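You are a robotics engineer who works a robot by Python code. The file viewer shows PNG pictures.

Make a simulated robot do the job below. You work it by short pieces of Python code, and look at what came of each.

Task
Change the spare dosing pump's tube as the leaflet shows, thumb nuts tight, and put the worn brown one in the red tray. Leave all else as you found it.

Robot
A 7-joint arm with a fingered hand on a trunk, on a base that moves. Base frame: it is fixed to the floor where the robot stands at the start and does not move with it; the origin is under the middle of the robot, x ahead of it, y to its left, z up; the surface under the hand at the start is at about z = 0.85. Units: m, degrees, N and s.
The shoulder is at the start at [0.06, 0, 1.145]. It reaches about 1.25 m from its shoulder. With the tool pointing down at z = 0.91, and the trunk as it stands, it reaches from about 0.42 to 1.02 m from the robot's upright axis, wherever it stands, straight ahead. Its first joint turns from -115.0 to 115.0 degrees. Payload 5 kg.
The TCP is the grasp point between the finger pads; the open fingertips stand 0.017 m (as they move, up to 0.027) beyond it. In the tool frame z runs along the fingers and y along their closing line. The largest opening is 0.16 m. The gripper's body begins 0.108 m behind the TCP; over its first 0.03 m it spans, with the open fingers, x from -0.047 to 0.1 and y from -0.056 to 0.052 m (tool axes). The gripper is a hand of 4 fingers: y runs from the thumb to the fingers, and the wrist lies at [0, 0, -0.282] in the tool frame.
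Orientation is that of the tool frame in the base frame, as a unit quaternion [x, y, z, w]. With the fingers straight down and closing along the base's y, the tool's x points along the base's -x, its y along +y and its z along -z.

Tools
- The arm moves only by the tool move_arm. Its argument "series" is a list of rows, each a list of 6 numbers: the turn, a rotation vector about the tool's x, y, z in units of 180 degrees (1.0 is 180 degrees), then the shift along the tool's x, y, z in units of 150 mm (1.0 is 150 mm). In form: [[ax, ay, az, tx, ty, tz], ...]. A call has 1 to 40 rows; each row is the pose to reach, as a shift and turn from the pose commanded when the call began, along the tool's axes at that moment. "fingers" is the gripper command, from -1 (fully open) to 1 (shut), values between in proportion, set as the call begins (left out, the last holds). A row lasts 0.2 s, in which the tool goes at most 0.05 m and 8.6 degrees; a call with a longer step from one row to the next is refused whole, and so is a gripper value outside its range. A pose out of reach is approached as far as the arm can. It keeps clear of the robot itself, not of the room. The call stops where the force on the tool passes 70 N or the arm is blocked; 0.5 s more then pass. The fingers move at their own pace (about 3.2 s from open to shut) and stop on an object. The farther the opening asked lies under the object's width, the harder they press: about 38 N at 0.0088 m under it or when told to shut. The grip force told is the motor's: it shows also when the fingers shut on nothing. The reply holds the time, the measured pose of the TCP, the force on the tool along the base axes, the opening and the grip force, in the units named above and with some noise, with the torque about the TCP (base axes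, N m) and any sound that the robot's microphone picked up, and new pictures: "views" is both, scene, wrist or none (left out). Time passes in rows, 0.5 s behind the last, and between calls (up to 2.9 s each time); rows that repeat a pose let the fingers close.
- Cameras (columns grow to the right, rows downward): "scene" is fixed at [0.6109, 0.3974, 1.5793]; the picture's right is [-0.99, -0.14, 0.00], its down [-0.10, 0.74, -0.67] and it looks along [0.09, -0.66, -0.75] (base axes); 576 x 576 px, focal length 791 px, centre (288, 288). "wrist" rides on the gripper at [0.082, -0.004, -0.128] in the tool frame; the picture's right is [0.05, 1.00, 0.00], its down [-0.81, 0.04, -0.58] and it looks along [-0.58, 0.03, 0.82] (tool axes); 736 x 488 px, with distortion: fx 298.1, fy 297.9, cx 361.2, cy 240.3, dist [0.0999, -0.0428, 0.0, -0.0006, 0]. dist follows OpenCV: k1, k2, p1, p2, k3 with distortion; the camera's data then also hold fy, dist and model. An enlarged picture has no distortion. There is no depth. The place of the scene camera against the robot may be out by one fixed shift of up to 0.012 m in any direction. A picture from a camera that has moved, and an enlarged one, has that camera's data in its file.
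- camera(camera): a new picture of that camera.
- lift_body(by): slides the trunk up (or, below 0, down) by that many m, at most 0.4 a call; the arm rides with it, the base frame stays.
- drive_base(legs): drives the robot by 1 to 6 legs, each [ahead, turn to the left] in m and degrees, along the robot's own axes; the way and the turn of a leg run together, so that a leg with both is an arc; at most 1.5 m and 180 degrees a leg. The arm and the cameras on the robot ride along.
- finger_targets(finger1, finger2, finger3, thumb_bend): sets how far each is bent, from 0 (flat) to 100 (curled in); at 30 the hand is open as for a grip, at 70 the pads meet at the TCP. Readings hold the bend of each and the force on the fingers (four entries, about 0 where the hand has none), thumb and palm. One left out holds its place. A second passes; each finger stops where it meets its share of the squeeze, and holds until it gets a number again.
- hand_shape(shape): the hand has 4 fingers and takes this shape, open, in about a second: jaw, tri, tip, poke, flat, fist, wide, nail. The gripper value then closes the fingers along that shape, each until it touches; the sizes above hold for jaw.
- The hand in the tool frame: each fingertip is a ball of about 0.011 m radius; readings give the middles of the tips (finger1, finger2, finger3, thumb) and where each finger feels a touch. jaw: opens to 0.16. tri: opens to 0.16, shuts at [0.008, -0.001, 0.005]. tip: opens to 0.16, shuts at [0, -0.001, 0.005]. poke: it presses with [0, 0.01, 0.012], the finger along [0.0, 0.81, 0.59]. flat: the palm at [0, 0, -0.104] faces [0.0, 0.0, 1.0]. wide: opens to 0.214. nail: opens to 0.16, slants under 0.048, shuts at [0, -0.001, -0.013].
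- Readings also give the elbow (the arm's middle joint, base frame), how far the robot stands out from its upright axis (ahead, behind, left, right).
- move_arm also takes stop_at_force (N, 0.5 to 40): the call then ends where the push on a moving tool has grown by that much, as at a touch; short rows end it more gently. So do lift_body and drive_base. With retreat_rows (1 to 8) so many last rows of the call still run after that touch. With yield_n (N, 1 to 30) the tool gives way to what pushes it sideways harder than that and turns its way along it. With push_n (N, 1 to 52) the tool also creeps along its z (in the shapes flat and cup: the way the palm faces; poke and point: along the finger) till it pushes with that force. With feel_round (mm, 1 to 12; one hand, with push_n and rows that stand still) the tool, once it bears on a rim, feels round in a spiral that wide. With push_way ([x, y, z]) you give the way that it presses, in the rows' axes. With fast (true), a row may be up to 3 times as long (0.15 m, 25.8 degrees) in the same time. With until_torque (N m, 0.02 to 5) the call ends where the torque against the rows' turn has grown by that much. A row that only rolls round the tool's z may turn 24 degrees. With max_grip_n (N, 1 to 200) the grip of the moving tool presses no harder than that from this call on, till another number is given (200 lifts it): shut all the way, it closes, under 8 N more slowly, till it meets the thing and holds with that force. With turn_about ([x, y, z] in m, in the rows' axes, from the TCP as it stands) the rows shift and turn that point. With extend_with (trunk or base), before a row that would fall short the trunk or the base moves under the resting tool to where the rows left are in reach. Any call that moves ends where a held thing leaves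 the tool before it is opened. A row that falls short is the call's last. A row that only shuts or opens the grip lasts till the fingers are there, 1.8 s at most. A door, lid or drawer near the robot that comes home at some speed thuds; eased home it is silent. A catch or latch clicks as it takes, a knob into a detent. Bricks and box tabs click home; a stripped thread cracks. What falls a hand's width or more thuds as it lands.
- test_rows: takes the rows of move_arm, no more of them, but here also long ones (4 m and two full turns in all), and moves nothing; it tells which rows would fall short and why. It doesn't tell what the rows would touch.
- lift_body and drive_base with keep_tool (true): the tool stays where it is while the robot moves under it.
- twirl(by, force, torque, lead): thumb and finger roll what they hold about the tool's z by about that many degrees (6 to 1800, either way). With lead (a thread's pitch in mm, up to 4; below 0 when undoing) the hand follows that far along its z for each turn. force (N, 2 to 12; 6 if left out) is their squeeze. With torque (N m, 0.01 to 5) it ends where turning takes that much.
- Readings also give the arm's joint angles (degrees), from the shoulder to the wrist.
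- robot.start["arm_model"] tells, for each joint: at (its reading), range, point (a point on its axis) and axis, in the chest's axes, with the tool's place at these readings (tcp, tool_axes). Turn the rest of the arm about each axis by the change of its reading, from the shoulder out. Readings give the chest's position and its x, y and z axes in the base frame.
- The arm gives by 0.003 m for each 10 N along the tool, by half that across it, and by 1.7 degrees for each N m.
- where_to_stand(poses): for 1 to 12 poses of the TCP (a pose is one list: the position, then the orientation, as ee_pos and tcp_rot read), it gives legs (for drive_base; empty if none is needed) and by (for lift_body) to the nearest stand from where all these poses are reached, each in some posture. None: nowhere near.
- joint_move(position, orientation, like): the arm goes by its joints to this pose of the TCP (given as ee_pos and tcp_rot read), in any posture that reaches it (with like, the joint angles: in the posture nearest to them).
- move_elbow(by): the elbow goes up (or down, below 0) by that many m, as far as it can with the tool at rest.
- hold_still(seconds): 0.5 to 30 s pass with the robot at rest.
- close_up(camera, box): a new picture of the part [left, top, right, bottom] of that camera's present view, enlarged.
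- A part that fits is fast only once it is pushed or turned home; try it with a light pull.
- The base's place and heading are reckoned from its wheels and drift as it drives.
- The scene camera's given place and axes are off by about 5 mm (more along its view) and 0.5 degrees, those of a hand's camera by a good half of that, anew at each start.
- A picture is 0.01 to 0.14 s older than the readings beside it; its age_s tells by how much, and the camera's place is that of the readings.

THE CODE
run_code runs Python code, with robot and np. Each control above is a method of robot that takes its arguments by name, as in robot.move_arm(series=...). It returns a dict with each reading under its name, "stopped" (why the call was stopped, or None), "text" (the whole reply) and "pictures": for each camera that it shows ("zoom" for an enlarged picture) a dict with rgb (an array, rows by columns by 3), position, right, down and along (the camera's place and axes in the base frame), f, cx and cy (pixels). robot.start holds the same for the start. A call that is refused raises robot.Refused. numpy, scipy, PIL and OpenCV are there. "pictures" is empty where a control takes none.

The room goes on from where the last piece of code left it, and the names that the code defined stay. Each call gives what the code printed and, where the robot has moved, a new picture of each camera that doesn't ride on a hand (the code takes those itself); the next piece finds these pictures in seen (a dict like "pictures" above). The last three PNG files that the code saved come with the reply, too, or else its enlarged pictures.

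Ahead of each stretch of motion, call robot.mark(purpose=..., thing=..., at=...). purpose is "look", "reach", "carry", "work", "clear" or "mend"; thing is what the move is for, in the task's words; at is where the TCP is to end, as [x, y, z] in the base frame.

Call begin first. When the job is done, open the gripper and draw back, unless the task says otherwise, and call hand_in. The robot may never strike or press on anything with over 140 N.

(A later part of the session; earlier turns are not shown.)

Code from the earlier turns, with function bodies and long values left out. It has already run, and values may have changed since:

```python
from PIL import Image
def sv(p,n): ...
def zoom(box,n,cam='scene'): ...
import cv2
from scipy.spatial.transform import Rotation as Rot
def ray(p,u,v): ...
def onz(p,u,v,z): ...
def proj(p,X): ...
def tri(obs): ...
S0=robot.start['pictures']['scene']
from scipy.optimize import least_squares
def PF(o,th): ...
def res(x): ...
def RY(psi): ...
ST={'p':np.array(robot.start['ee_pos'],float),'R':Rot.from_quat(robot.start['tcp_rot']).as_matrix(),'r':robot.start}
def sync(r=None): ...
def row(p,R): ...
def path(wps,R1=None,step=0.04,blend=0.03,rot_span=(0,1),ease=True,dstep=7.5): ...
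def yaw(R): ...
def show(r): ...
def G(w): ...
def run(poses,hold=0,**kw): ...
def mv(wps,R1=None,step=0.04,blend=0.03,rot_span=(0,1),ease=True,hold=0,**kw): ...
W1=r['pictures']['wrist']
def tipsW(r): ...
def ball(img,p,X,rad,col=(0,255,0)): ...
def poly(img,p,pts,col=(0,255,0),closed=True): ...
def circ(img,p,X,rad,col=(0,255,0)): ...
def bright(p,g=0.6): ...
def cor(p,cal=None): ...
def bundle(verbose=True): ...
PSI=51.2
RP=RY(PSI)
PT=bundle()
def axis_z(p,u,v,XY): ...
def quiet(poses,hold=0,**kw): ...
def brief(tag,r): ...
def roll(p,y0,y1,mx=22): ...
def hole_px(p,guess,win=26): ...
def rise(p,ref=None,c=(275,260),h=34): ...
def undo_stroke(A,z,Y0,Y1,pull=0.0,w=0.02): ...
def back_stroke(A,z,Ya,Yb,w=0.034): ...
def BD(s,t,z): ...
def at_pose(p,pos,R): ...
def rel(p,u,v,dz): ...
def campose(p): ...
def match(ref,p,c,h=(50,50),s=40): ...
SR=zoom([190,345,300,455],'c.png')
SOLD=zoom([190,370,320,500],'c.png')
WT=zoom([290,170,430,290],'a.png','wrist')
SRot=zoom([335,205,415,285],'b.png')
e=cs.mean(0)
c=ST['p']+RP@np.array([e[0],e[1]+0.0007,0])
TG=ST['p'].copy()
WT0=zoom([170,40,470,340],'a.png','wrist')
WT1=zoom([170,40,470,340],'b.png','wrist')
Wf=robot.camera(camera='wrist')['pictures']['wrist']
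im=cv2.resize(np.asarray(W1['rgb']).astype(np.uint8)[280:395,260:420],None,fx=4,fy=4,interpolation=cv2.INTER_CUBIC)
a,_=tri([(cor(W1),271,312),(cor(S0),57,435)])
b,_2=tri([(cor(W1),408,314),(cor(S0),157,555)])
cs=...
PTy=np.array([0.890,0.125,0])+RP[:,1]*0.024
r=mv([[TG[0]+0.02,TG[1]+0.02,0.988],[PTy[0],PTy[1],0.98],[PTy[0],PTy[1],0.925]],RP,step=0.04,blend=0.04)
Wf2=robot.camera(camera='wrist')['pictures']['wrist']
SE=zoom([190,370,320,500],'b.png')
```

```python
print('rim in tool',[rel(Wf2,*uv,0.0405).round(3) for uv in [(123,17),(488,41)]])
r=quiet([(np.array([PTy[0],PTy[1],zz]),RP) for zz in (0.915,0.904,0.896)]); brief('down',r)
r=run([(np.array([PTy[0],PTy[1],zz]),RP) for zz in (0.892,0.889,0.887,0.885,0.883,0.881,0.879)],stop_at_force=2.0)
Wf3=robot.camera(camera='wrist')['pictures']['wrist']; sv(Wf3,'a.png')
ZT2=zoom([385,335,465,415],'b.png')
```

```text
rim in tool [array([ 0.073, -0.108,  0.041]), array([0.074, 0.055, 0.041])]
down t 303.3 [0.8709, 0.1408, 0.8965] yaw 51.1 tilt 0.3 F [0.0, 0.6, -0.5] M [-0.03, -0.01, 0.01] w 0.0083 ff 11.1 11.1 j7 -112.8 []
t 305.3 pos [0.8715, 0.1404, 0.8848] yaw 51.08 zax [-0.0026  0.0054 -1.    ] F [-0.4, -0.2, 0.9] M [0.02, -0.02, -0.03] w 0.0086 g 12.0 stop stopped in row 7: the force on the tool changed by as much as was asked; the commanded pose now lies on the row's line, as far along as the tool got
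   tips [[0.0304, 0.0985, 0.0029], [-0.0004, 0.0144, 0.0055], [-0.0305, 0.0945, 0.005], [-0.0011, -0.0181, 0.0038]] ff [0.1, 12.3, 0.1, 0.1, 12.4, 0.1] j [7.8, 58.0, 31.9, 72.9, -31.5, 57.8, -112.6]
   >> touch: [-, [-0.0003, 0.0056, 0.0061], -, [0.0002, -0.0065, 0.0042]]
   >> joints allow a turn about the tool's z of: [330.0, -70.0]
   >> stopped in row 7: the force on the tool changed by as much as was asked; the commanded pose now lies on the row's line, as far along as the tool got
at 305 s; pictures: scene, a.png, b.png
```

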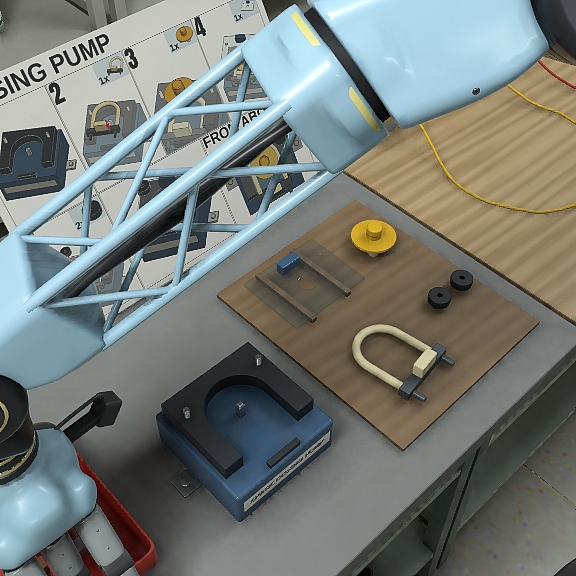

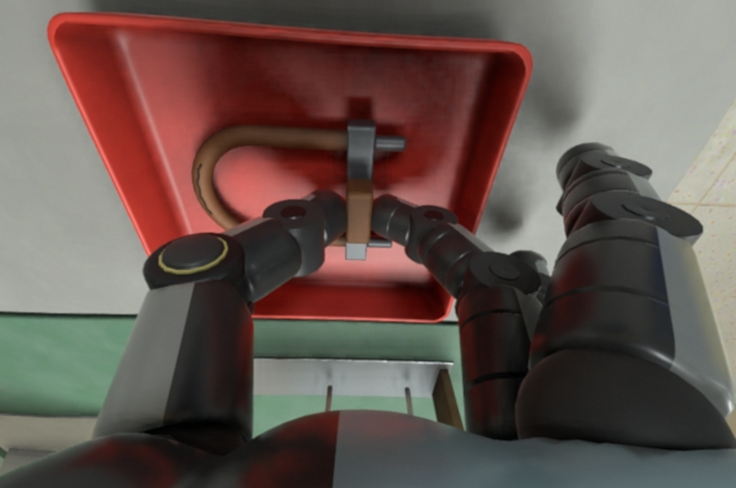

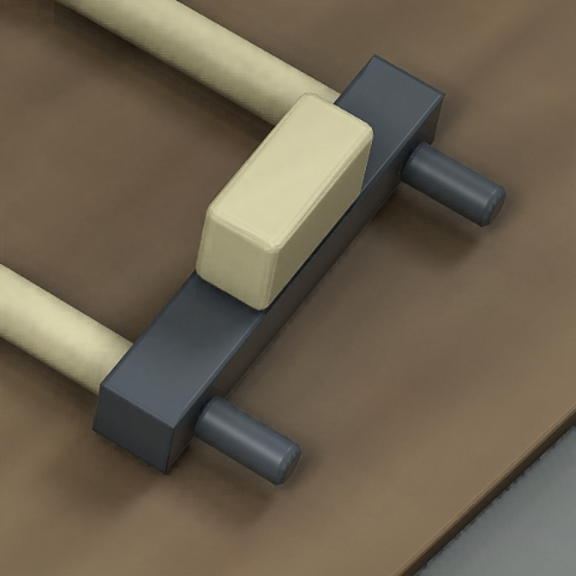

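```python
def barpose(p,uvs,z):
    X=np.array([onz(cor(p),*uv,z) for uv in uvs]); d=(X[2]+X[3]-X[0]-X[1])/2
    return X.mean(0),np.degrees(np.arctan2(d[1],d[0])),np.linalg.norm(d)
NB,NY,L=barpose(ZT2,[(374,54),(444,95),(101,384),(173,428)],0.869); print('new',NB,NY,L)
OBp,OY,L=barpose(SOLD,[(493,182),(535,219),(226,398),(265,436)],0.9135); print('old',OBp,OY,L)
print('housing front',barpose(SE,[(547,128),(547,128),(155,443),(155,443)],0.918))
robot.mark(purpose='clear',thing='worn brown tube',at=[PTy[0],PTy[1],0.93])
P0=ST['p'].copy()
r=quiet([(P0,ST['R'])],fingers=G(0.026)); brief('open',r)
robot.mark(purpose='reach',thing='new tube',at=[NB[0],NB[1],0.887])
RN=RY(NY)
r=mv([[P0[0],P0[1],0.975],[0.68,0.0,0.99],[NB[0],NB[1],0.96],[NB[0],NB[1],0.903]],RN,step=0.047,blend=0.05,rot_span=(0.2,.8))
WN=zoom([290,170,430,290],'a.png','wrist'); print(campose(WN)[0]); WNw=zoom([170,40,470,340],'b.png','wrist')
```

```text
new [ 0.5422 -0.1284  0.869 ] 60.02865254070612 0.07972605296677887
old [0.6858 0.0104 0.9135] 51.01731616971522 0.07950865770962051
housing front (array([0.6917, 0.0073, 0.918 ]), np.float64(51.20949187669921), np.float64(0.11572824457209671))
open t 307.0 [0.8714, 0.1405, 0.8846] yaw 51.1 tilt 0.3 F [0.18, -0.04, 0.42] M [0.01, -0.01, -0.05] w 0.0254 ff 0.1 0.0 j7 -112.6 []
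t 310.7 pos [0.5416, -0.1294, 0.9026] yaw 60.00 zax [ 0.001  -0.0017 -1.    ] F [0.2, 0.1, 0.2] M [-0.01, -0.02, -0.01] w 0.0254 g 0.0 stop None
   tips [[0.0302, 0.1254, -0.0147], [0.0003, 0.0241, 0.0068], [-0.0303, 0.1254, -0.0149], [0.0003, -0.0257, 0.0041]] ff [0.0, 0.1, 0.1, 0.0, 0.1, 0.0] j [44.0, 29.7, 33.9, 127.9, -32.7, 30.8, -134.8]
   >> joints allow a turn about the tool's z of: [360.0, -70.0]
[ 0.5414 -0.13    0.9036]
at 311 s; pictures: scene, a.png, b.png
```

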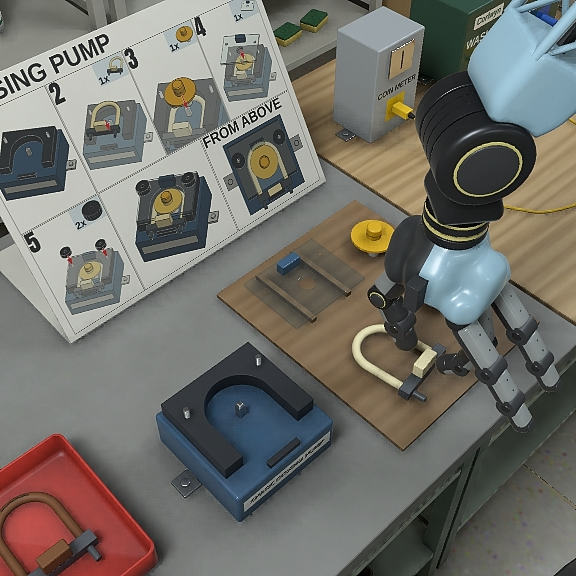

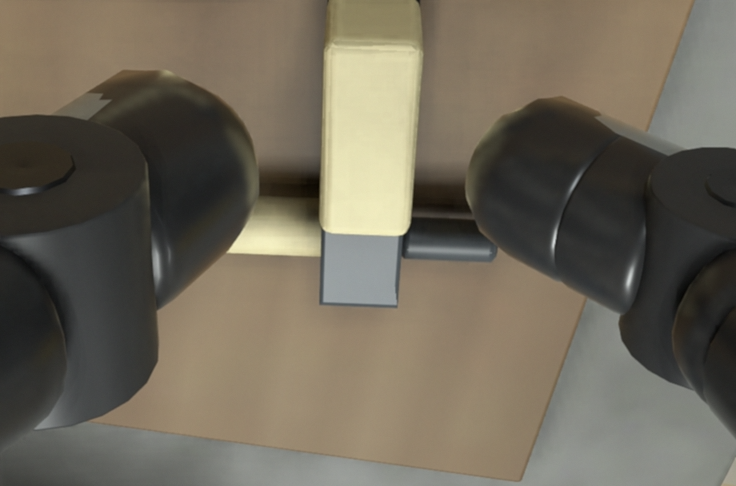

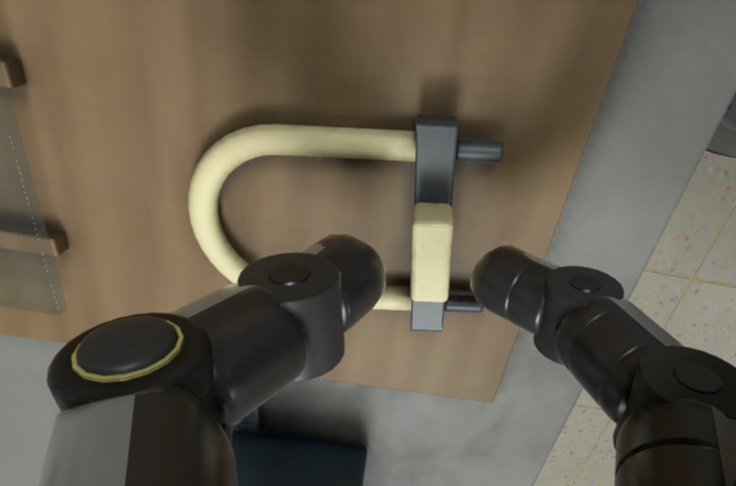

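```python
cs=np.array([rel(WN,*uv,0.0165) for uv in [(325,43),(423,45),(319,235),(410,236)]]); e=cs.mean(0); print(cs,e)
c=ST['p']+RN@np.array([e[0],e[1]+0.0007,0]); c[2]=0.8875
r=quiet([(np.array([c[0],c[1],zz]),RN) for zz in (0.898,0.892,0.8875)],fingers=G(0.022)); brief('down',r); print(r.get('touch'))
r=run([(ST['p'].copy(),RN)],hold=2,fingers=1.0,max_grip_n=12)
assert r['grip_force']>8
NG=ST['p'].copy()
robot.mark(purpose='carry',thing='new tube',at=[OBp[0],OBp[1],0.931])
r=mv([[NG[0],NG[1],0.985],[OBp[0]-0.01,OBp[1]-0.01,0.985],[OBp[0],OBp[1],0.957]],RP,step=0.035,blend=0.045,rot_span=(0.3,.85))
WN1=zoom([170,40,470,340],'a.png','wrist'); print(campose(WN1)[0])
SN1=zoom([190,370,320,500],'b.png')
a=np.asarray(WT1['rgb']).astype(np.uint8); b=np.asarray(WN1['rgb']).astype(np.uint8)
Image.fromarray((a//2+b//2)).save('c.png')
```

```text
[[ 0.0132 -0.0065  0.0165]
 [ 0.0136  0.0061  0.0165]
 [-0.0163 -0.0066  0.0165]
 [-0.0158  0.0064  0.0165]] [-0.0013 -0.0001  0.0165]
down t 311.8 [0.5411, -0.1264, 0.887] yaw 59.8 tilt 0.1 F [0.1, -0.1, -0.7] M [0.02, -0.03, 0.0] w 0.0218 ff 0.0 0.1 j7 -132.9 []
None
t 313.7 pos [0.5412, -0.1264, 0.8867] yaw 59.85 zax [ 0.001  -0.0017 -1.    ] F [0.1, 0.2, -0.2] M [0.0, 0.02, -0.01] w 0.0087 g 11.8 stop None
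   tips [[0.0296, 0.1024, 0.0016], [0.0001, 0.0138, 0.0059], [-0.0297, 0.1019, 0.0013], [0.0004, -0.0165, 0.004]] ff [0.0, 10.7, 0.1, 0.0, 10.6, 0.0] j [42.1, 31.1, 32.1, 128.2, -34.5, 29.1, -132.9]
   >> mean force: [0.19, -0.08, -0.13]
   >> touch: [-, [-0.0001, 0.007, 0.0055], -, [-0.0003, -0.0061, 0.0035]]
   >> joints allow a turn about the tool's z of: [360.0, -70.0]
t 316.7 pos [0.6855, 0.0121, 0.9552] yaw 51.08 zax [-0.0001 -0.0045 -1.    ] F [-0.2, -0.9, -0.7] M [-0.02, 0.0, -0.01] w 0.0087 g 12.0 stop None
   tips [[0.0306, 0.0942, 0.0048], [0.0001, 0.0138, 0.0059], [-0.0302, 0.0942, 0.0042], [0.0004, -0.0165, 0.004]] ff [0.1, 10.5, 0.0, 0.1, 10.4, 0.0] j [25.9, 35.1, 35.3, 108.6, -28.4, 45.3, -116.1]
   >> touch: [-, [0.0003, 0.007, 0.0057], -, [-0.0003, -0.0063, 0.0041]]
   >> joints allow a turn about the tool's z of: [360.0, -80.0]
[0.6856 0.0122 0.9541]
at 317 s; pictures: scene, a.png, b.png, c.png
```

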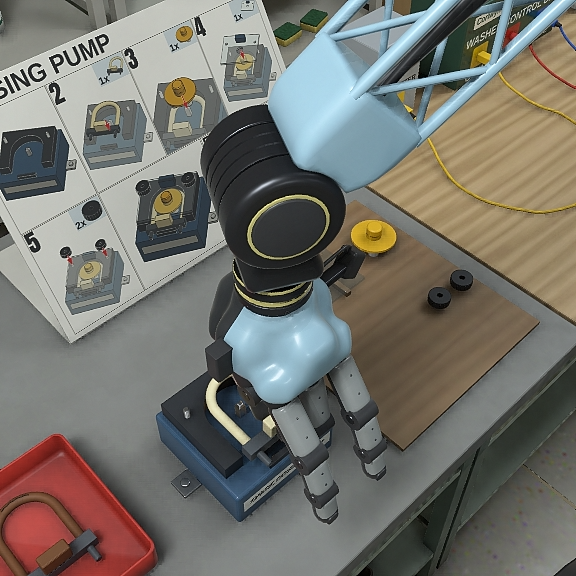

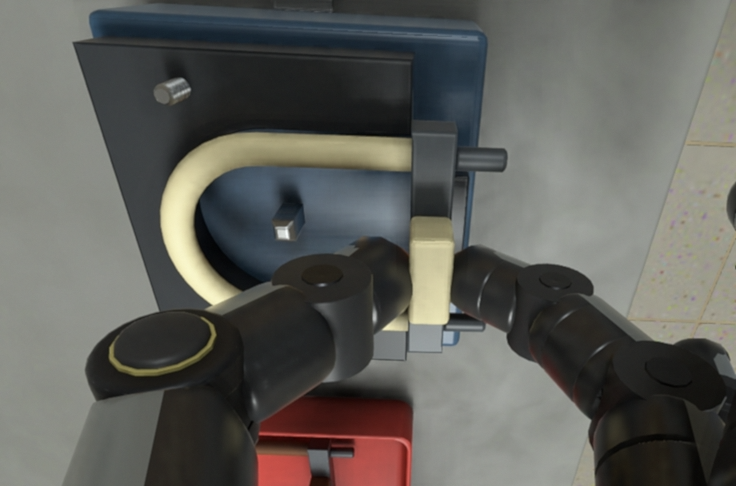

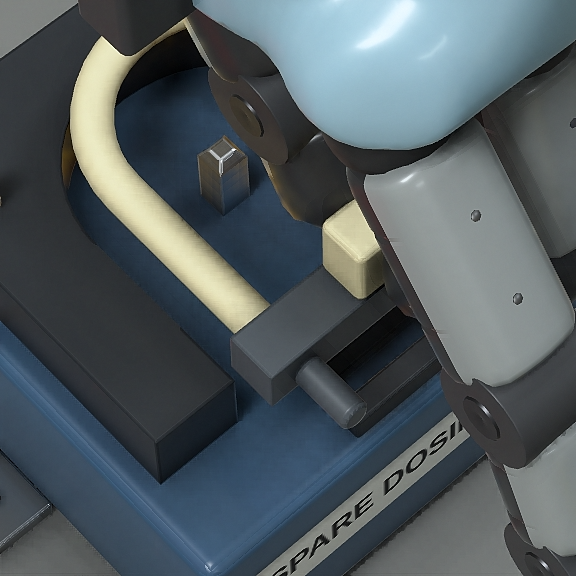

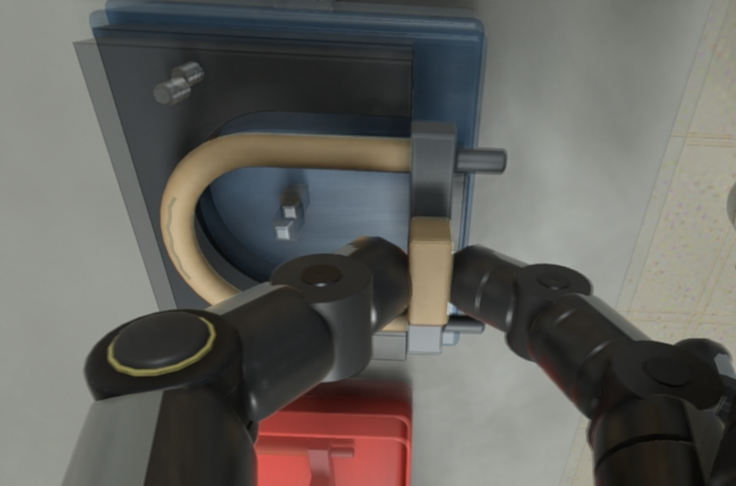

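```python
def solve_pose(p,pts,uvs,R,p0):
    def f(x):
        q=at_pose(p,x[:3],Rot.from_rotvec(x[3:]).as_matrix()@R)
        return np.r_[(proj(q,np.array(pts))-np.array(uvs)).ravel()/1.0, x[3:]/np.radians(0.15)]
    s=least_squares(f,np.r_[p0,0,0,0],x_scale=0.001); return s.x[:3],Rot.from_rotvec(s.x[3:]).as_matrix()@R,s.fun[:-3].round(1)
SH=np.r_[onz(cor(SE),223,209-14,0.900)[:2],0]; print('shaft foot',SH, 'top',axis_z(cor(SE),221,151,PT['knob']))
STUDR=np.array([0.7171,-0.0739,0.9308]); STUDL=np.array([0.776,-0.0006,0.9308]); SHT=np.r_[PT['knob'][:2],0.9165]
pts=[PT['hFR'],PT['hBR'],PT['hFL'],STUDR]
pa,Ra,fa=solve_pose(WT0,pts,[(410,68),(12,48),(404,395),(119,107)],campose(WT0)[1],campose(WT0)[0]); print(pa,yaw(Ra),fa)
pb,Rb,fb=solve_pose(WN1,pts,[(412,57),(74,42),(405,359),(166,92)],campose(WN1)[1],campose(WN1)[0]); print(pb,yaw(Rb),fb)
# held tube: bar corners in the tool frame
for p,uv in ((WT0,[(411,136),(455,137),(407,353),(440,354)]),(WN1,[(413,134),(457,135),(409,351),(442,352)])):
    print(np.mean([rel(p,*u,0.0175) for u in uv],0))
print('shaft top tri',tri([(at_pose(WT0,pa,Ra),264,261),(cor(SE),221,151)]))
```

```text
shaft foot [ 0.7276 -0.0212  0.    ] top [ 0.7273 -0.0214  0.9179]
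[0.6852 0.0123 0.9309] 51.17717079925237 [ 0.4 -0.6  2.2 -1.8 -0.3  0.2 -2.3  2.2]
[0.6844 0.0119 0.9553] 51.01037950323559 [ 0.2  1.1  2.  -1.6  1.4 -0.9 -3.   1.1]
[-0.0001 -0.0013  0.0175]
[ 0.0007 -0.0007  0.0175]
shaft top tri (array([ 0.7272, -0.0212,  0.9182]), [0.0, 0.0])
at 317 s; pictures: none, as the robot has not moved
```

```python
ST['p']=pb.copy()
c=pa+RP@np.array([-0.0008,-0.0006+0.0003,0])
r=run([(np.array([c[0],c[1],zz]),RP) for zz in (0.953,0.950,0.946,0.942,0.938,0.935,0.932,0.930,0.928,0.926)],stop_at_force=3.0)
WN2=zoom([170,40,470,340],'a.png','wrist'); print(campose(WN2)[0])
SN2=zoom([190,370,320,500],'b.png')
a=np.asarray(WT0['rgb']).astype(np.uint8); b=np.asarray(WN2['rgb']).astype(np.uint8)
Image.fromarray((a//2+b//2)).save('c.png')
```

```text
t 318.1 pos [0.6869, 0.0121, 0.9464] yaw 51.08 zax [-0.0001 -0.0045 -1.    ] F [-0.6, 0.0, -0.2] M [0.01, 0.03, 0.0] w 0.0088 g 12.2 stop stopped in row 4: the force on the tool changed by as much as was asked; the commanded pose now lies on the row's line, as far along as the tool got
   tips [[0.0306, 0.0942, 0.0048], [0.0001, 0.014, 0.0061], [-0.0302, 0.0942, 0.0042], [0.0004, -0.0165, 0.004]] ff [0.0, 11.3, 0.1, 0.1, 10.6, 0.0] j [25.5, 35.8, 34.9, 108.4, -28.9, 44.8, -115.8]
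   >> touch: [-, [-0.0005, 0.0071, 0.0054], -, [-0.0005, -0.0056, 0.0038]]
   >> joints allow a turn about the tool's z of: [360.0, -80.0]
   >> stopped in row 4: the force on the tool changed by as much as was asked; the commanded pose now lies on the row's line, as far along as the tool got
[0.6876 0.0126 0.9471]
at 318 s; pictures: scene, a.png, b.png, c.png
```

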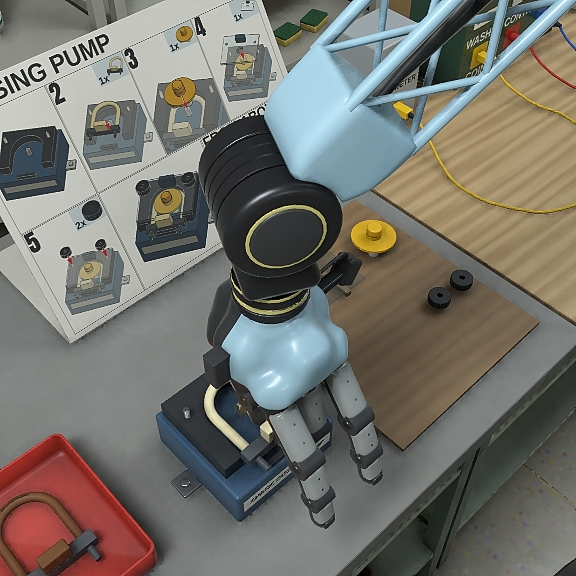

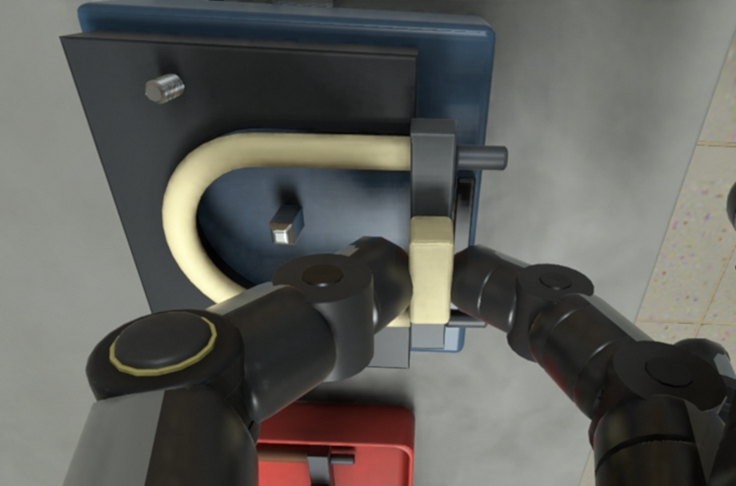

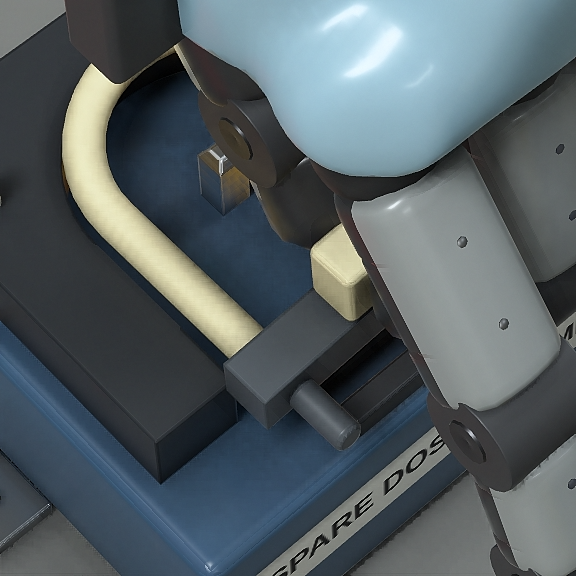

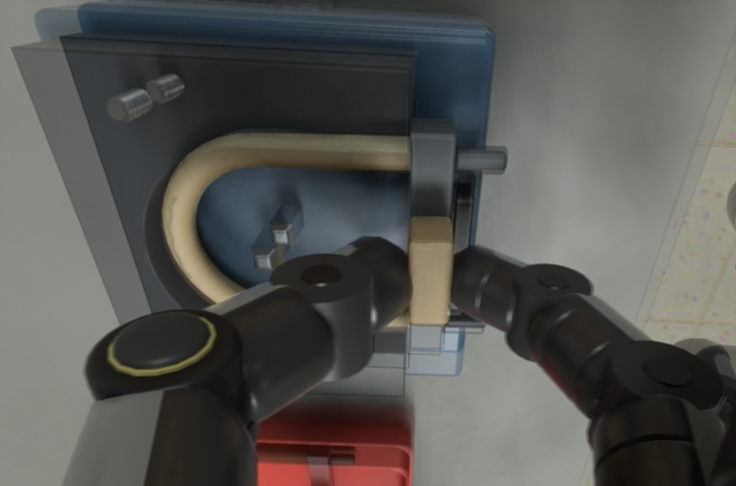

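```python
pc,Rc,fc=solve_pose(WN2,pts,[(416,55),(61,37),(408,367),(157,90)],campose(WN2)[1],campose(WN2)[0]); print(pc,yaw(Rc),fc,'target',c,'err tool',RP.T@(c-pc))
Wd=zoom([335,95,415,175],'a.png','wrist'); Image.fromarray(bright(Wd,0.55)).save('a.png')
We=zoom([335,230,415,300],'b.png','wrist'); Image.fromarray(bright(We,0.55)).save('b.png')
Sd=zoom([225,435,285,495],'c.png'); Image.fromarray(bright(Sd,0.55)).save('c.png')
```

```text
[0.6865 0.0124 0.9478] 51.15779377720322 [ 0.6  0.4  2.1 -1.3  0.4 -0.5 -2.8  1.3] target [0.6859 0.0127 0.9309] err tool [0.0001 0.0007 0.0169]
at 318 s; pictures: a.png, b.png, c.png
```

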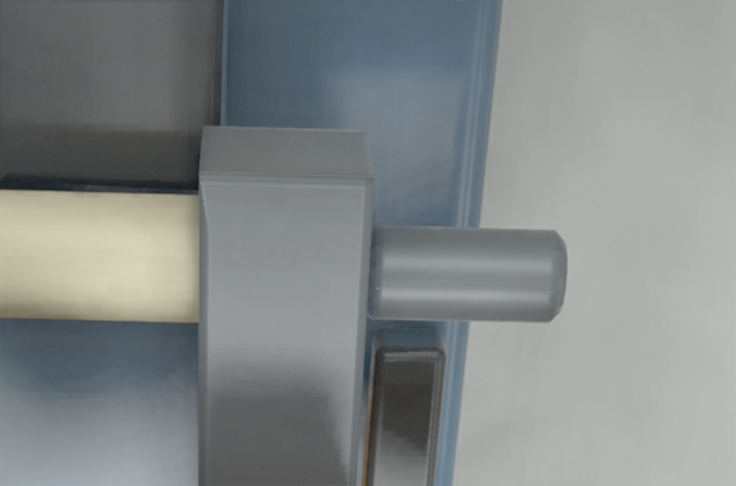

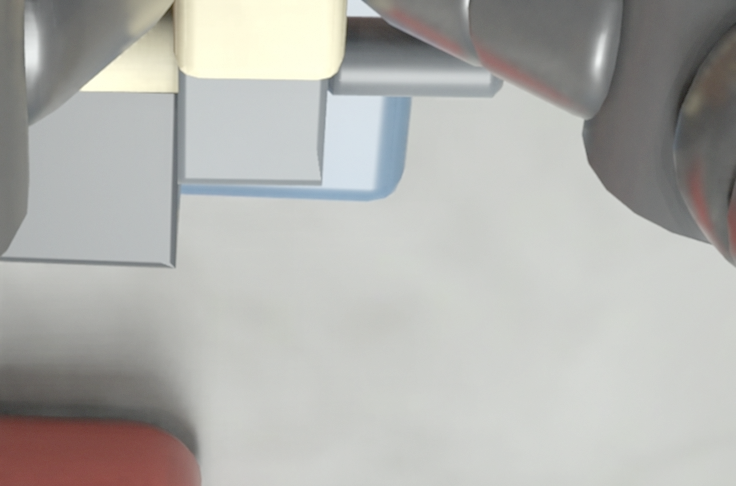

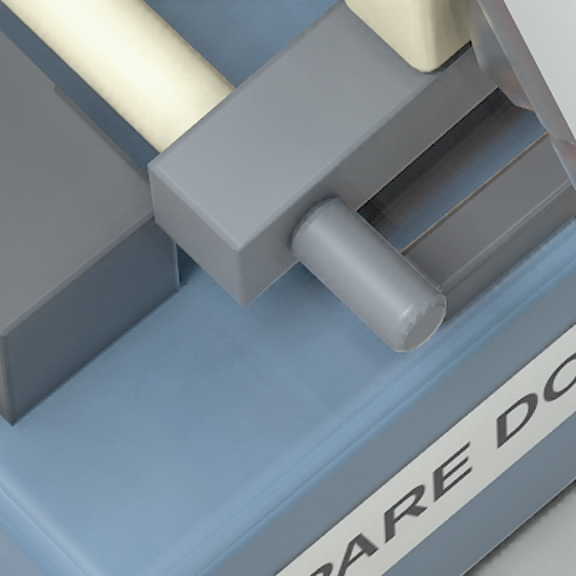

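```python
zt=0.9475
for nm,p,uv,zz in [('bar BR top',Wd,(199,177),0.9315),('bar FR top',Wd,(374,179),0.9315),('bar BR bot',Wd,(203,126),0.918),('bar FR bot',Wd,(364,131),0.918),('housing R',Wd,(221,100),0.918),('housing R2',Wd,(224,5),0.918),
  ('ridge back top',Wd,(376,352),0.907),('ridge front top',Wd,(444,354),0.907),('ridge back top2',Wd,(369,480),0.907),
  ('bar BL top',We,(179,183),0.9315),('bar FL top',We,(323,185),0.9315),('housing L',We,(176,266),0.918),('housing L2',We,(178,205),0.918)]:
    print(nm,rel(p,*uv,zt-zz))
# ridge from the scene picture of the empty pump
O=np.array([0.7272,-0.0212,0]); U=RP[:,0]; V=-RP[:,1]
def uv_(X): d=X-O; return np.array([d@U,d@V,X[2]])
for nm,uv,zz in [('ridge BL top',(340,405),0.907),('ridge FL top',(357,421),0.907),('ridge BR top',(472,298),0.907),('ridge FL bot',(358,438),0.900),('hous inner FL',(234,381),0.918),('hous inner FR',(480,183),0.918),('hFL',(155,443),0.918),('hFL bot',(161,484),0.900)]:
    print(nm,uv_(onz(cor(SE),*uv,zz)))
```

```text
bar BR top [ 0.041 -0.008  0.016]
bar FR top [0.0415 0.0051 0.016 ]
bar BR bot [ 0.0416 -0.0081  0.0295]
bar FR bot [0.0418 0.0049 0.0295]
housing R [ 0.0436 -0.0067  0.0295]
housing R2 [ 0.0506 -0.0067  0.0295]
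ridge back top [0.02   0.008  0.0405]
ridge front top [0.0201 0.0143 0.0405]
ridge back top2 [0.0075 0.0083 0.0405]
bar BL top [-0.0367 -0.0062  0.016 ]
bar FL top [-0.0363  0.0066  0.016 ]
housing L [-0.058  -0.0065  0.0295]
housing L2 [-0.0501 -0.0065  0.0295]
ridge BL top [-0.0194 -0.0608  0.907 ]
ridge FL top [-0.0193 -0.0662  0.907 ]
ridge BR top [ 0.0197 -0.0611  0.907 ]
ridge FL bot [-0.0194 -0.0664  0.9   ]
hous inner FL [-0.036  -0.0458  0.918 ]
hous inner FR [ 0.0367 -0.0458  0.918 ]
hFL [-0.0579 -0.0456  0.918 ]
hFL bot [-0.0576 -0.0456  0.9   ]
at 318 s; pictures: none, as the robot has not moved
```

```python
robot.mark(purpose='carry',thing='new tube',at=[0.6853,0.0133,0.931])
ST['p']=pc.copy(); ST['R']=RP.copy()
c=pc+RP@np.array([0.0,0.0015,0]); R2_=RY(PSI-1.0)
r=run([(np.array([c[0],c[1],zz]),R2_) for zz in (0.9485,0.948,0.945,0.941,0.938,0.935,0.932,0.930,0.928,0.926)],stop_at_force=3.0)
WN3=zoom([170,40,470,340],'a.png','wrist'); print(campose(WN3)[0])
SN3=zoom([190,370,320,500],'b.png')
a=np.asarray(WT0['rgb']).astype(np.uint8); b=np.asarray(WN3['rgb']).astype(np.uint8)
Image.fromarray((a//2+b//2)).save('c.png')
```

```text
t 320.6 pos [0.6858, 0.012, 0.9316] yaw 50.06 zax [ 0.0007 -0.0063 -1.    ] F [-0.7, -0.2, 0.8] M [0.03, 0.06, 0.0] w 0.0088 g 11.9 stop stopped in row 10: the force on the tool changed by as much as was asked; the commanded pose now lies on the row's line, as far along as the tool got
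   tips [[0.0306, 0.0942, 0.0048], [-0.0001, 0.0137, 0.0061], [-0.0302, 0.0942, 0.0042], [0.0004, -0.0165, 0.004]] ff [0.0, 11.6, 0.1, 0.0, 11.8, 0.1] j [24.6, 36.9, 33.7, 108.8, -29.7, 43.2, -114.1]
   >> touch: [-, [-0.0002, 0.0069, 0.0055], -, [0.0, -0.0058, 0.0038]]
   >> joints allow a turn about the tool's z of: [360.0, -80.0]
   >> stopped in row 10: the force on the tool changed by as much as was asked; the commanded pose now lies on the row's line, as far along as the tool got
[0.6867 0.0127 0.9304]
at 321 s; pictures: scene, a.png, b.png, c.png
```

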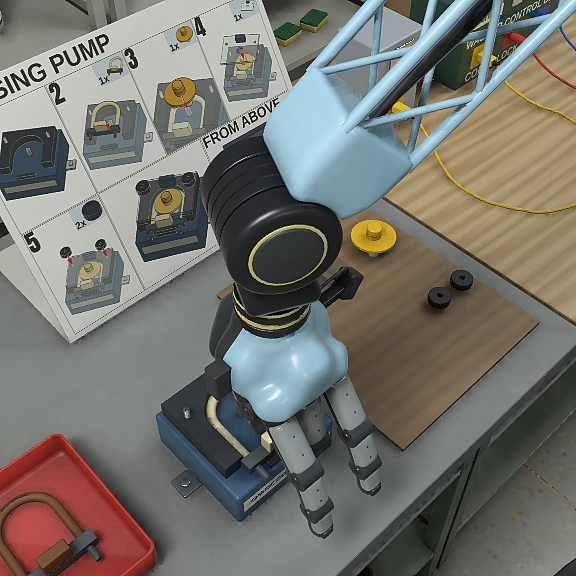

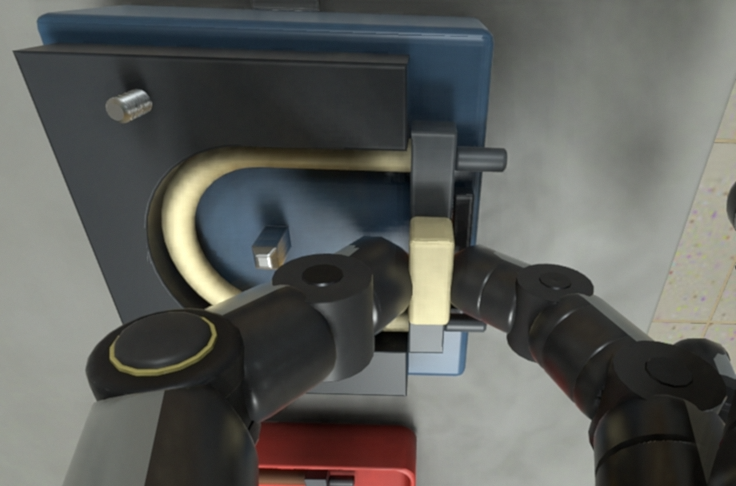

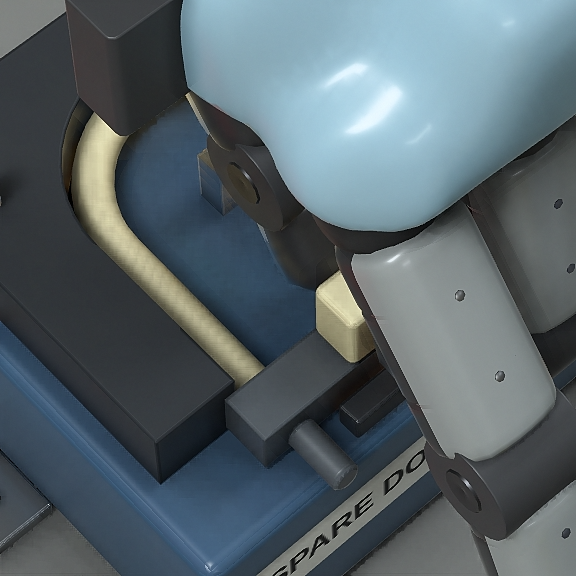

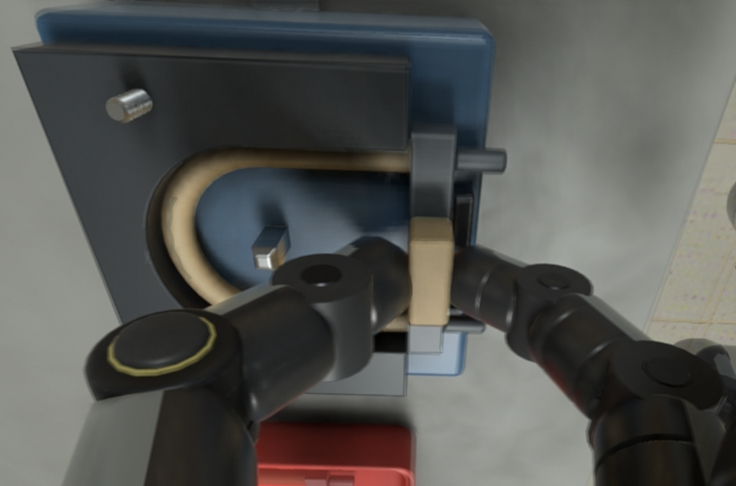

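```python
KR=onz(cor(SRot),283,153,0.886); print(KR, 'disc',axis_z(cor(SRot),279,221,KR))
P0=ST['p'].copy()
robot.mark(purpose='clear',thing='new tube',at=[P0[0],P0[1],0.97])
r=quiet([(P0,ST['R'])],fingers=G(0.023)); brief('open',r)
robot.mark(purpose='reach',thing='rotor',at=[KR[0],KR[1],0.892])
r=quiet([(P0+[0,0,0.012],ST['R']),(P0+[0,0,0.03],ST['R'])]) if False else r
r=mv([[P0[0],P0[1],0.99],[KR[0]+0.01,KR[1]+0.04,0.965],[KR[0],KR[1],0.906]],RP,step=0.045,blend=0.04,rot_span=(0.2,.8),fingers=G(0.032))
WR=zoom([290,150,430,300],'a.png','wrist'); print(campose(WR)[0])
SN4=zoom([190,370,320,500],'b.png')
def crop(p,box,k): return cv2.resize(bright(p,0.6)[box[1]:box[3],box[0]:box[2]],None,fx=k,fy=k,interpolation=cv2.INTER_CUBIC)
Image.fromarray(np.vstack([crop(SR,(190,420,330,490),5),crop(SRot,(206,320,346,390),5)])).save('c.png')
```

```text
[ 0.6116 -0.3292  0.886 ] disc [ 0.6109 -0.3291  0.8693]
open t 322.3 [0.6857, 0.012, 0.9313] yaw 50.1 tilt 0.4 F [0.06, -0.04, 0.54] M [-0.01, 0.02, 0.01] w 0.0233 ff 0.0 0.0 j7 -114.1 []
t 325.4 pos [0.6117, -0.3294, 0.9029] yaw 51.29 zax [ 0.0001  0.0089 -1.    ] F [-0.1, -0.4, -0.3] M [0.0, -0.03, 0.02] w 0.0318 g 0.0 stop None
   tips [[0.0305, 0.1256, -0.015], [0.0003, 0.0263, 0.0059], [-0.0299, 0.1253, -0.0144], [0.0001, -0.0278, 0.0031]] ff [0.0, 0.1, 0.0, 0.0, 0.0, 0.0] j [55.1, 40.4, 31.9, 106.3, -30.0, 42.1, -147.8]
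   >> joints allow a turn about the tool's z of: [360.0, -50.0]
[ 0.6121 -0.3292  0.9033]
at 325 s; pictures: scene, a.png, b.png, c.png
```

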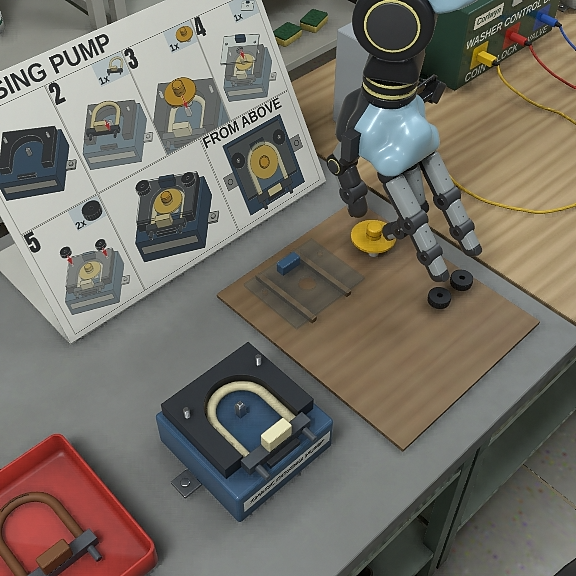

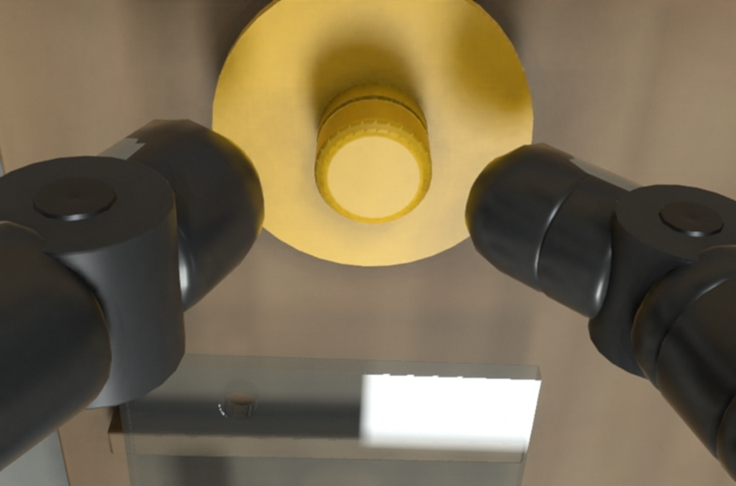

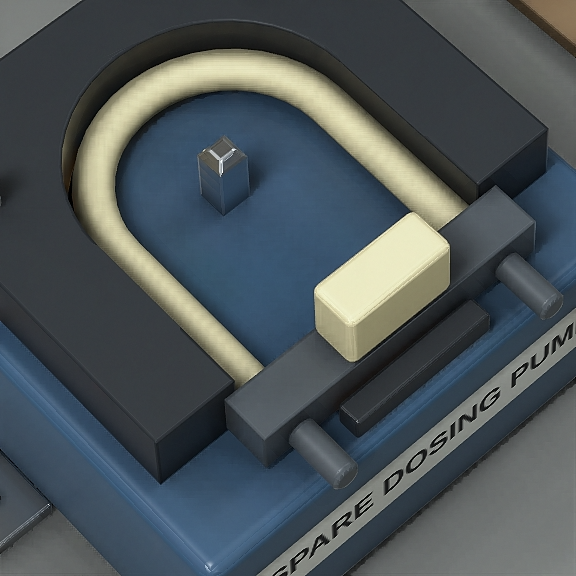

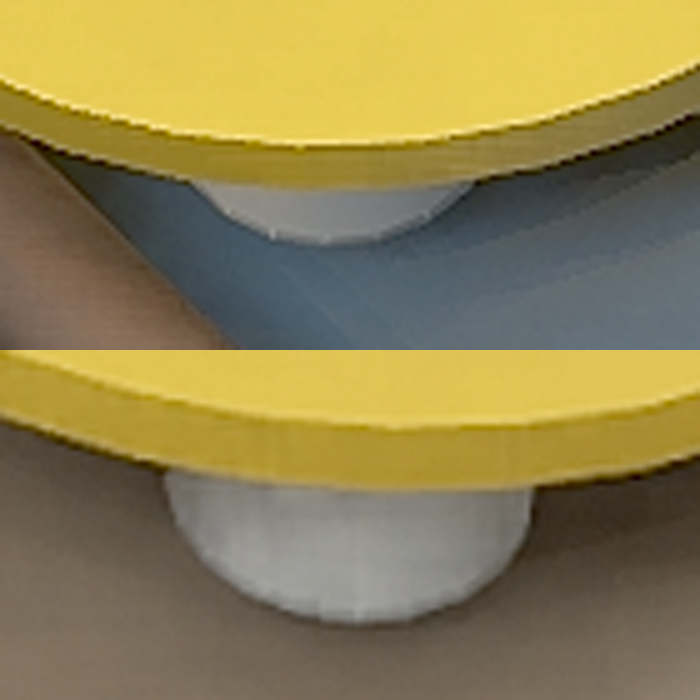

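```python
def cfit(p,uvs,z,r0=None):
    X=np.array([onz(cor(p),*uv,z)[:2] for uv in uvs])
    s=least_squares(lambda x: np.linalg.norm(X-x[:2],axis=1)-(r0 or x[2]),np.r_[X.mean(0)+[0,-0.003],0.006],x_scale=.001); return s.x
c1=cfit(SR,[(229,456.8),(240,464.8),(257,468.8),(274,464.6),(284,457)],0.9005); c2_=cfit(SRot,[(239.6,352),(250,368),(277,374.6),(302,367.6),(312,350)],0.8558)
d1=cfit(SR,[(110,325),(413,315),(265,192),(255,448),(150,240)],0.9145); d2=cfit(SRot,[(116,216),(442,222),(277,107),(283,335)],0.870)
print(c1,c2_,d1,d2)
for c_,d_ in ((c1,np.r_[onz(cor(SR),259,269,0.931)]),(c2_,KR),(c1,d1),(c2_,d2)):
    v=c_[:2]-d_[:2]; print(np.linalg.norm(v),np.degrees(np.arctan2(v[1],v[0])))
e=rel(WR,375,177,0.9032-0.886); print(e)
ST['p']=np.array([0.6118,-0.3293,0.9032])
c=ST['p']+RP@np.array([e[0],e[1]+0.0007,0]); c[2]=0.8922
r=quiet([(np.array([c[0],c[1],zz]),RP) for zz in (0.899,0.895,0.8922)],fingers=G(0.029)); brief('down',r); print(r.get('touch'))
r=run([(ST['p'].copy(),RP)],hold=2,fingers=1.0,max_grip_n=10)
WR2=zoom([290,150,430,300],'a.png','wrist'); print(campose(WR2)[0]); RG=ST['p'].copy()
```

```text
[ 0.7256 -0.0037  0.0066] [ 0.6092 -0.3106  0.0065] [ 0.7273 -0.0218  0.0288] [ 0.611 -0.329  0.029]
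0.01809551541487481 95.23251571939372
0.01868553482782742 97.11102401718875
0.018193124363767032 95.64795331722924
0.01848712566145026 95.29125976356018
[-0.0011  0.0009  0.0172]
down t 326.5 [0.6115, -0.3267, 0.8929] yaw 51.3 tilt 0.4 F [0.2, -0.4, 0.9] M [-0.02, 0.02, -0.01] w 0.0286 ff 0.1 0.0 j7 -146.9 []
None
t 328.0 pos [0.6115, -0.3266, 0.8929] yaw 51.29 zax [-0.0008  0.0063 -1.    ] F [-0.2, 0.2, 0.6] M [0.0, -0.02, 0.0] w 0.0161 g 10.5 stop None
   tips [[0.0301, 0.1104, -0.0038], [0.0003, 0.0167, 0.006], [-0.0306, 0.1109, -0.0044], [-0.0001, -0.0202, 0.0036]] ff [0.1, 8.0, 0.0, 0.1, 7.8, 0.0] j [54.4, 41.0, 31.3, 106.8, -30.7, 41.0, -146.9]
   >> mean force: [0.06, -0.13, 0.06]
   >> touch: [-, [0.002, 0.0103, 0.006], -, [0.0023, -0.0108, 0.0064]]
   >> joints allow a turn about the tool's z of: [360.0, -50.0]
[ 0.6125 -0.3262  0.8925]
at 328 s; pictures: scene, a.png
```

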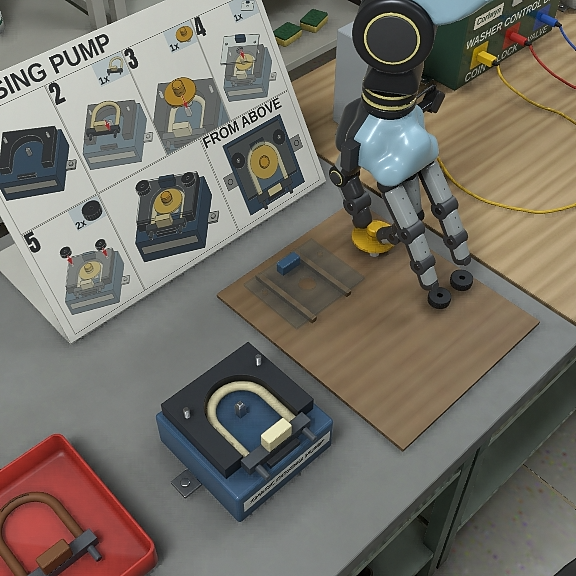

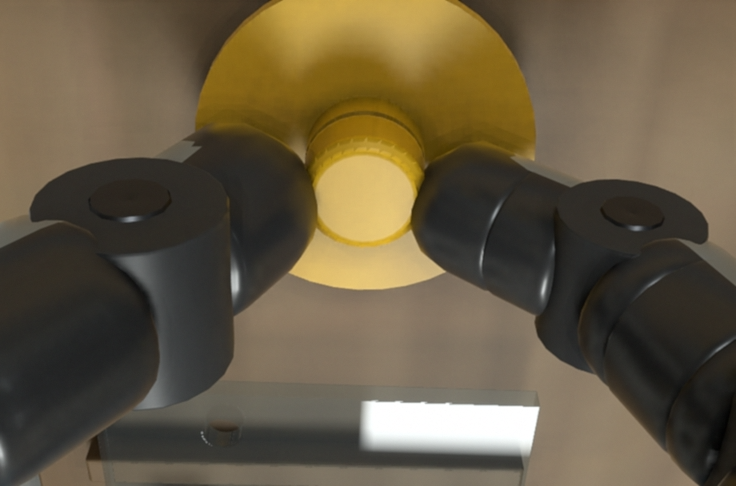

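```python
ek=rel(WR2,366,196,0.0065); print(ek)
tg=O-RP@np.array([ek[0],ek[1],0])
robot.mark(purpose='carry',thing='rotor',at=[tg[0],tg[1],0.9375])
r=mv([[RG[0],RG[1],0.97],[tg[0]-0.01,tg[1]-0.04,0.992],[tg[0],tg[1],0.985],[tg[0],tg[1],0.960]],RP,step=0.035,blend=0.04,hold=1)
WR3=zoom([250,60,500,330],'a.png','wrist'); print(campose(WR3)[0]); WR3h=zoom([290,150,430,300],'c.png','wrist')
SR3=zoom([190,345,300,455],'b.png')
```

```text
[ 0.0012 -0.0007  0.0065]
t 331.8 pos [0.7284, -0.0186, 0.9597] yaw 51.29 zax [-0.0008  0.0063 -1.    ] F [-0.7, -1.2, -0.1] M [-0.01, 0.01, -0.05] w 0.0157 g 10.2 stop None
   tips [[0.0298, 0.0966, 0.0043], [0.0003, 0.0167, 0.006], [-0.0301, 0.0943, 0.0039], [-0.0001, -0.0202, 0.0036]] ff [0.1, 7.9, 0.0, 0.0, 7.7, 0.1] j [27.4, 38.4, 35.0, 101.5, -27.6, 49.0, -121.0]
   >> touch: [-, [0.0017, 0.0098, 0.0058], -, [0.0021, -0.0104, 0.0062]]
   >> joints allow a turn about the tool's z of: [360.0, -80.0]
[ 0.7284 -0.0191  0.9607]
at 332 s; pictures: scene, a.png, c.png, b.png
```

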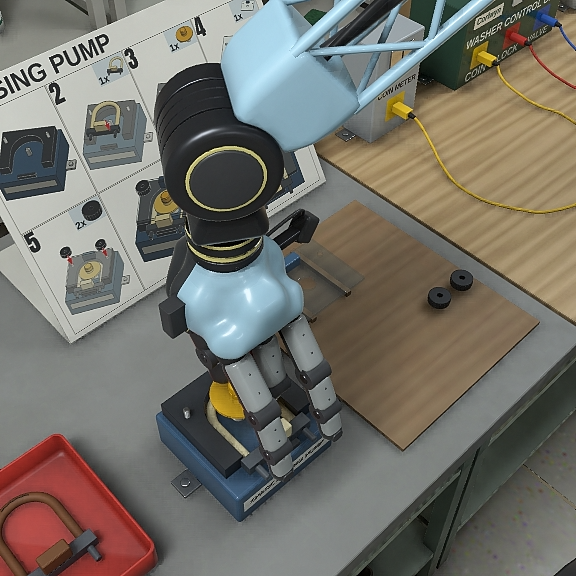

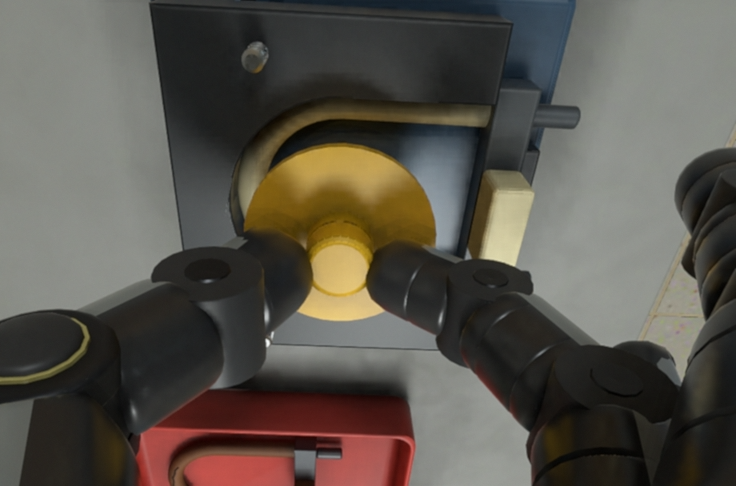

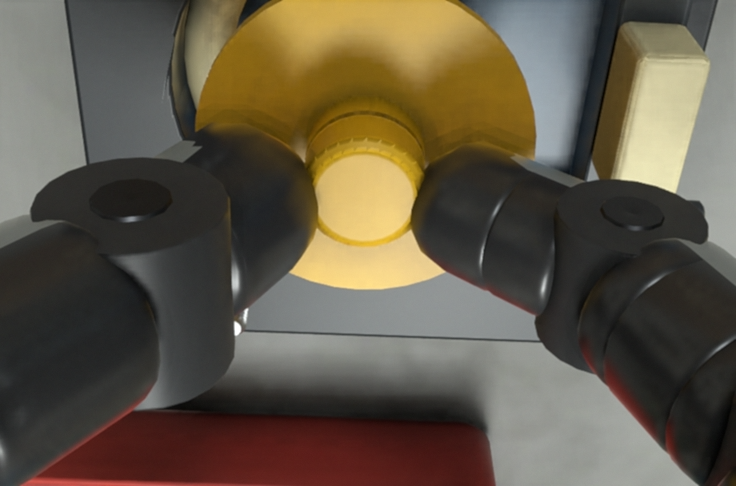

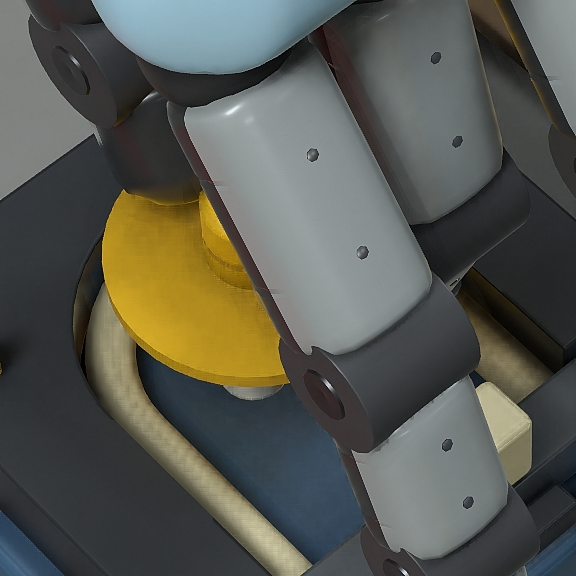

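```python
pd,Rd,fd=solve_pose(WR3,[PT['hFR'],PT['hBR'],STUDR,STUDL],[(511,24),(151,2),(252,62),(268,343)],campose(WR3)[1],campose(WR3)[0]); print(pd,yaw(Rd),fd)
def edge_refine(p,q,C,r,angs,rad=7,mask=None):
    img=np.asarray(p['rgb']).astype(np.float32); ch=cv2.GaussianBlur(img[...,0]-img[...,2]*0.8,(0,0),0.8) if mask is None else cv2.GaussianBlur(mask,(0,0),0.8)
    from scipy.ndimage import map_coordinates
    out=[]; c0=proj(q,C)
    for a in np.radians(angs):
        uv=proj(q,C+r*np.array([np.cos(a),np.sin(a),0])); n=(uv-c0)/np.linalg.norm(uv-c0); t=np.arange(-rad,rad,0.25)
        pr=map_coordinates(ch,[uv[1]+t*n[1],uv[0]+t*n[0]],order=1); g=-np.gradient(pr); k=np.argmax(g); out.append(uv+t[k]*n)
    return out
def fit_disc(obs,r,C0):
    def f(x):
        res=[]
        for q,uvs in obs:
            for uv in uvs: res.append((np.linalg.norm(onz(q,*uv,x[2])[:2]-x[:2])-r)/0.0003)
        return res
    s=least_squares(f,C0,x_scale=.001,loss='soft_l1'); return s.x,np.round(s.fun,1)
qw=at_pose(WR3,pd,Rd); qs=cor(SR3)
ow=[(245,228),(436,236),(338,146),(340,321),(275,168),(410,172)]; os_=[(103,255),(115,205),(150,339),(200,367),(260,376)]
C,f_=fit_disc([(qw,ow),(qs,os_)],0.0289,np.r_[O[:2],0.937]); print(C,f_,'offset tool',RP.T@(C-np.r_[O[:2],C[2]]))
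im=bright(SR3,0.8); circ(im,qs,C,0.0289); circ(im,qs,np.r_[O[:2],C[2]],0.0289,(255,0,0)); Image.fromarray(im).save('b.png')
im=bright(WR3,0.8); circ(im,qw,C,0.0289); circ(im,qw,np.r_[O[:2],C[2]],0.0289,(255,0,0)); Image.fromarray(im).save('a.png')
print('roller',cfit(SR3,[(225,387),(237,397),(253,401),(270,397),(282,386)],C[2]-0.014))
```

```text
[ 0.7277 -0.0188  0.9607] 51.12095142539454 [ 1.5 -0.5  1.   1.8 -0.  -0.8 -3.2 -0.8]
[ 0.7265 -0.0212  0.9408] [-0.5 -1.1 -0.1  1.2  0.9  0.3  0.6 -0.7 -1.1 -0.1  0.8] offset tool [0.0004 0.0005 0.    ]
roller [ 0.7247 -0.0017  0.006 ]
at 332 s; pictures: b.png, a.png
```

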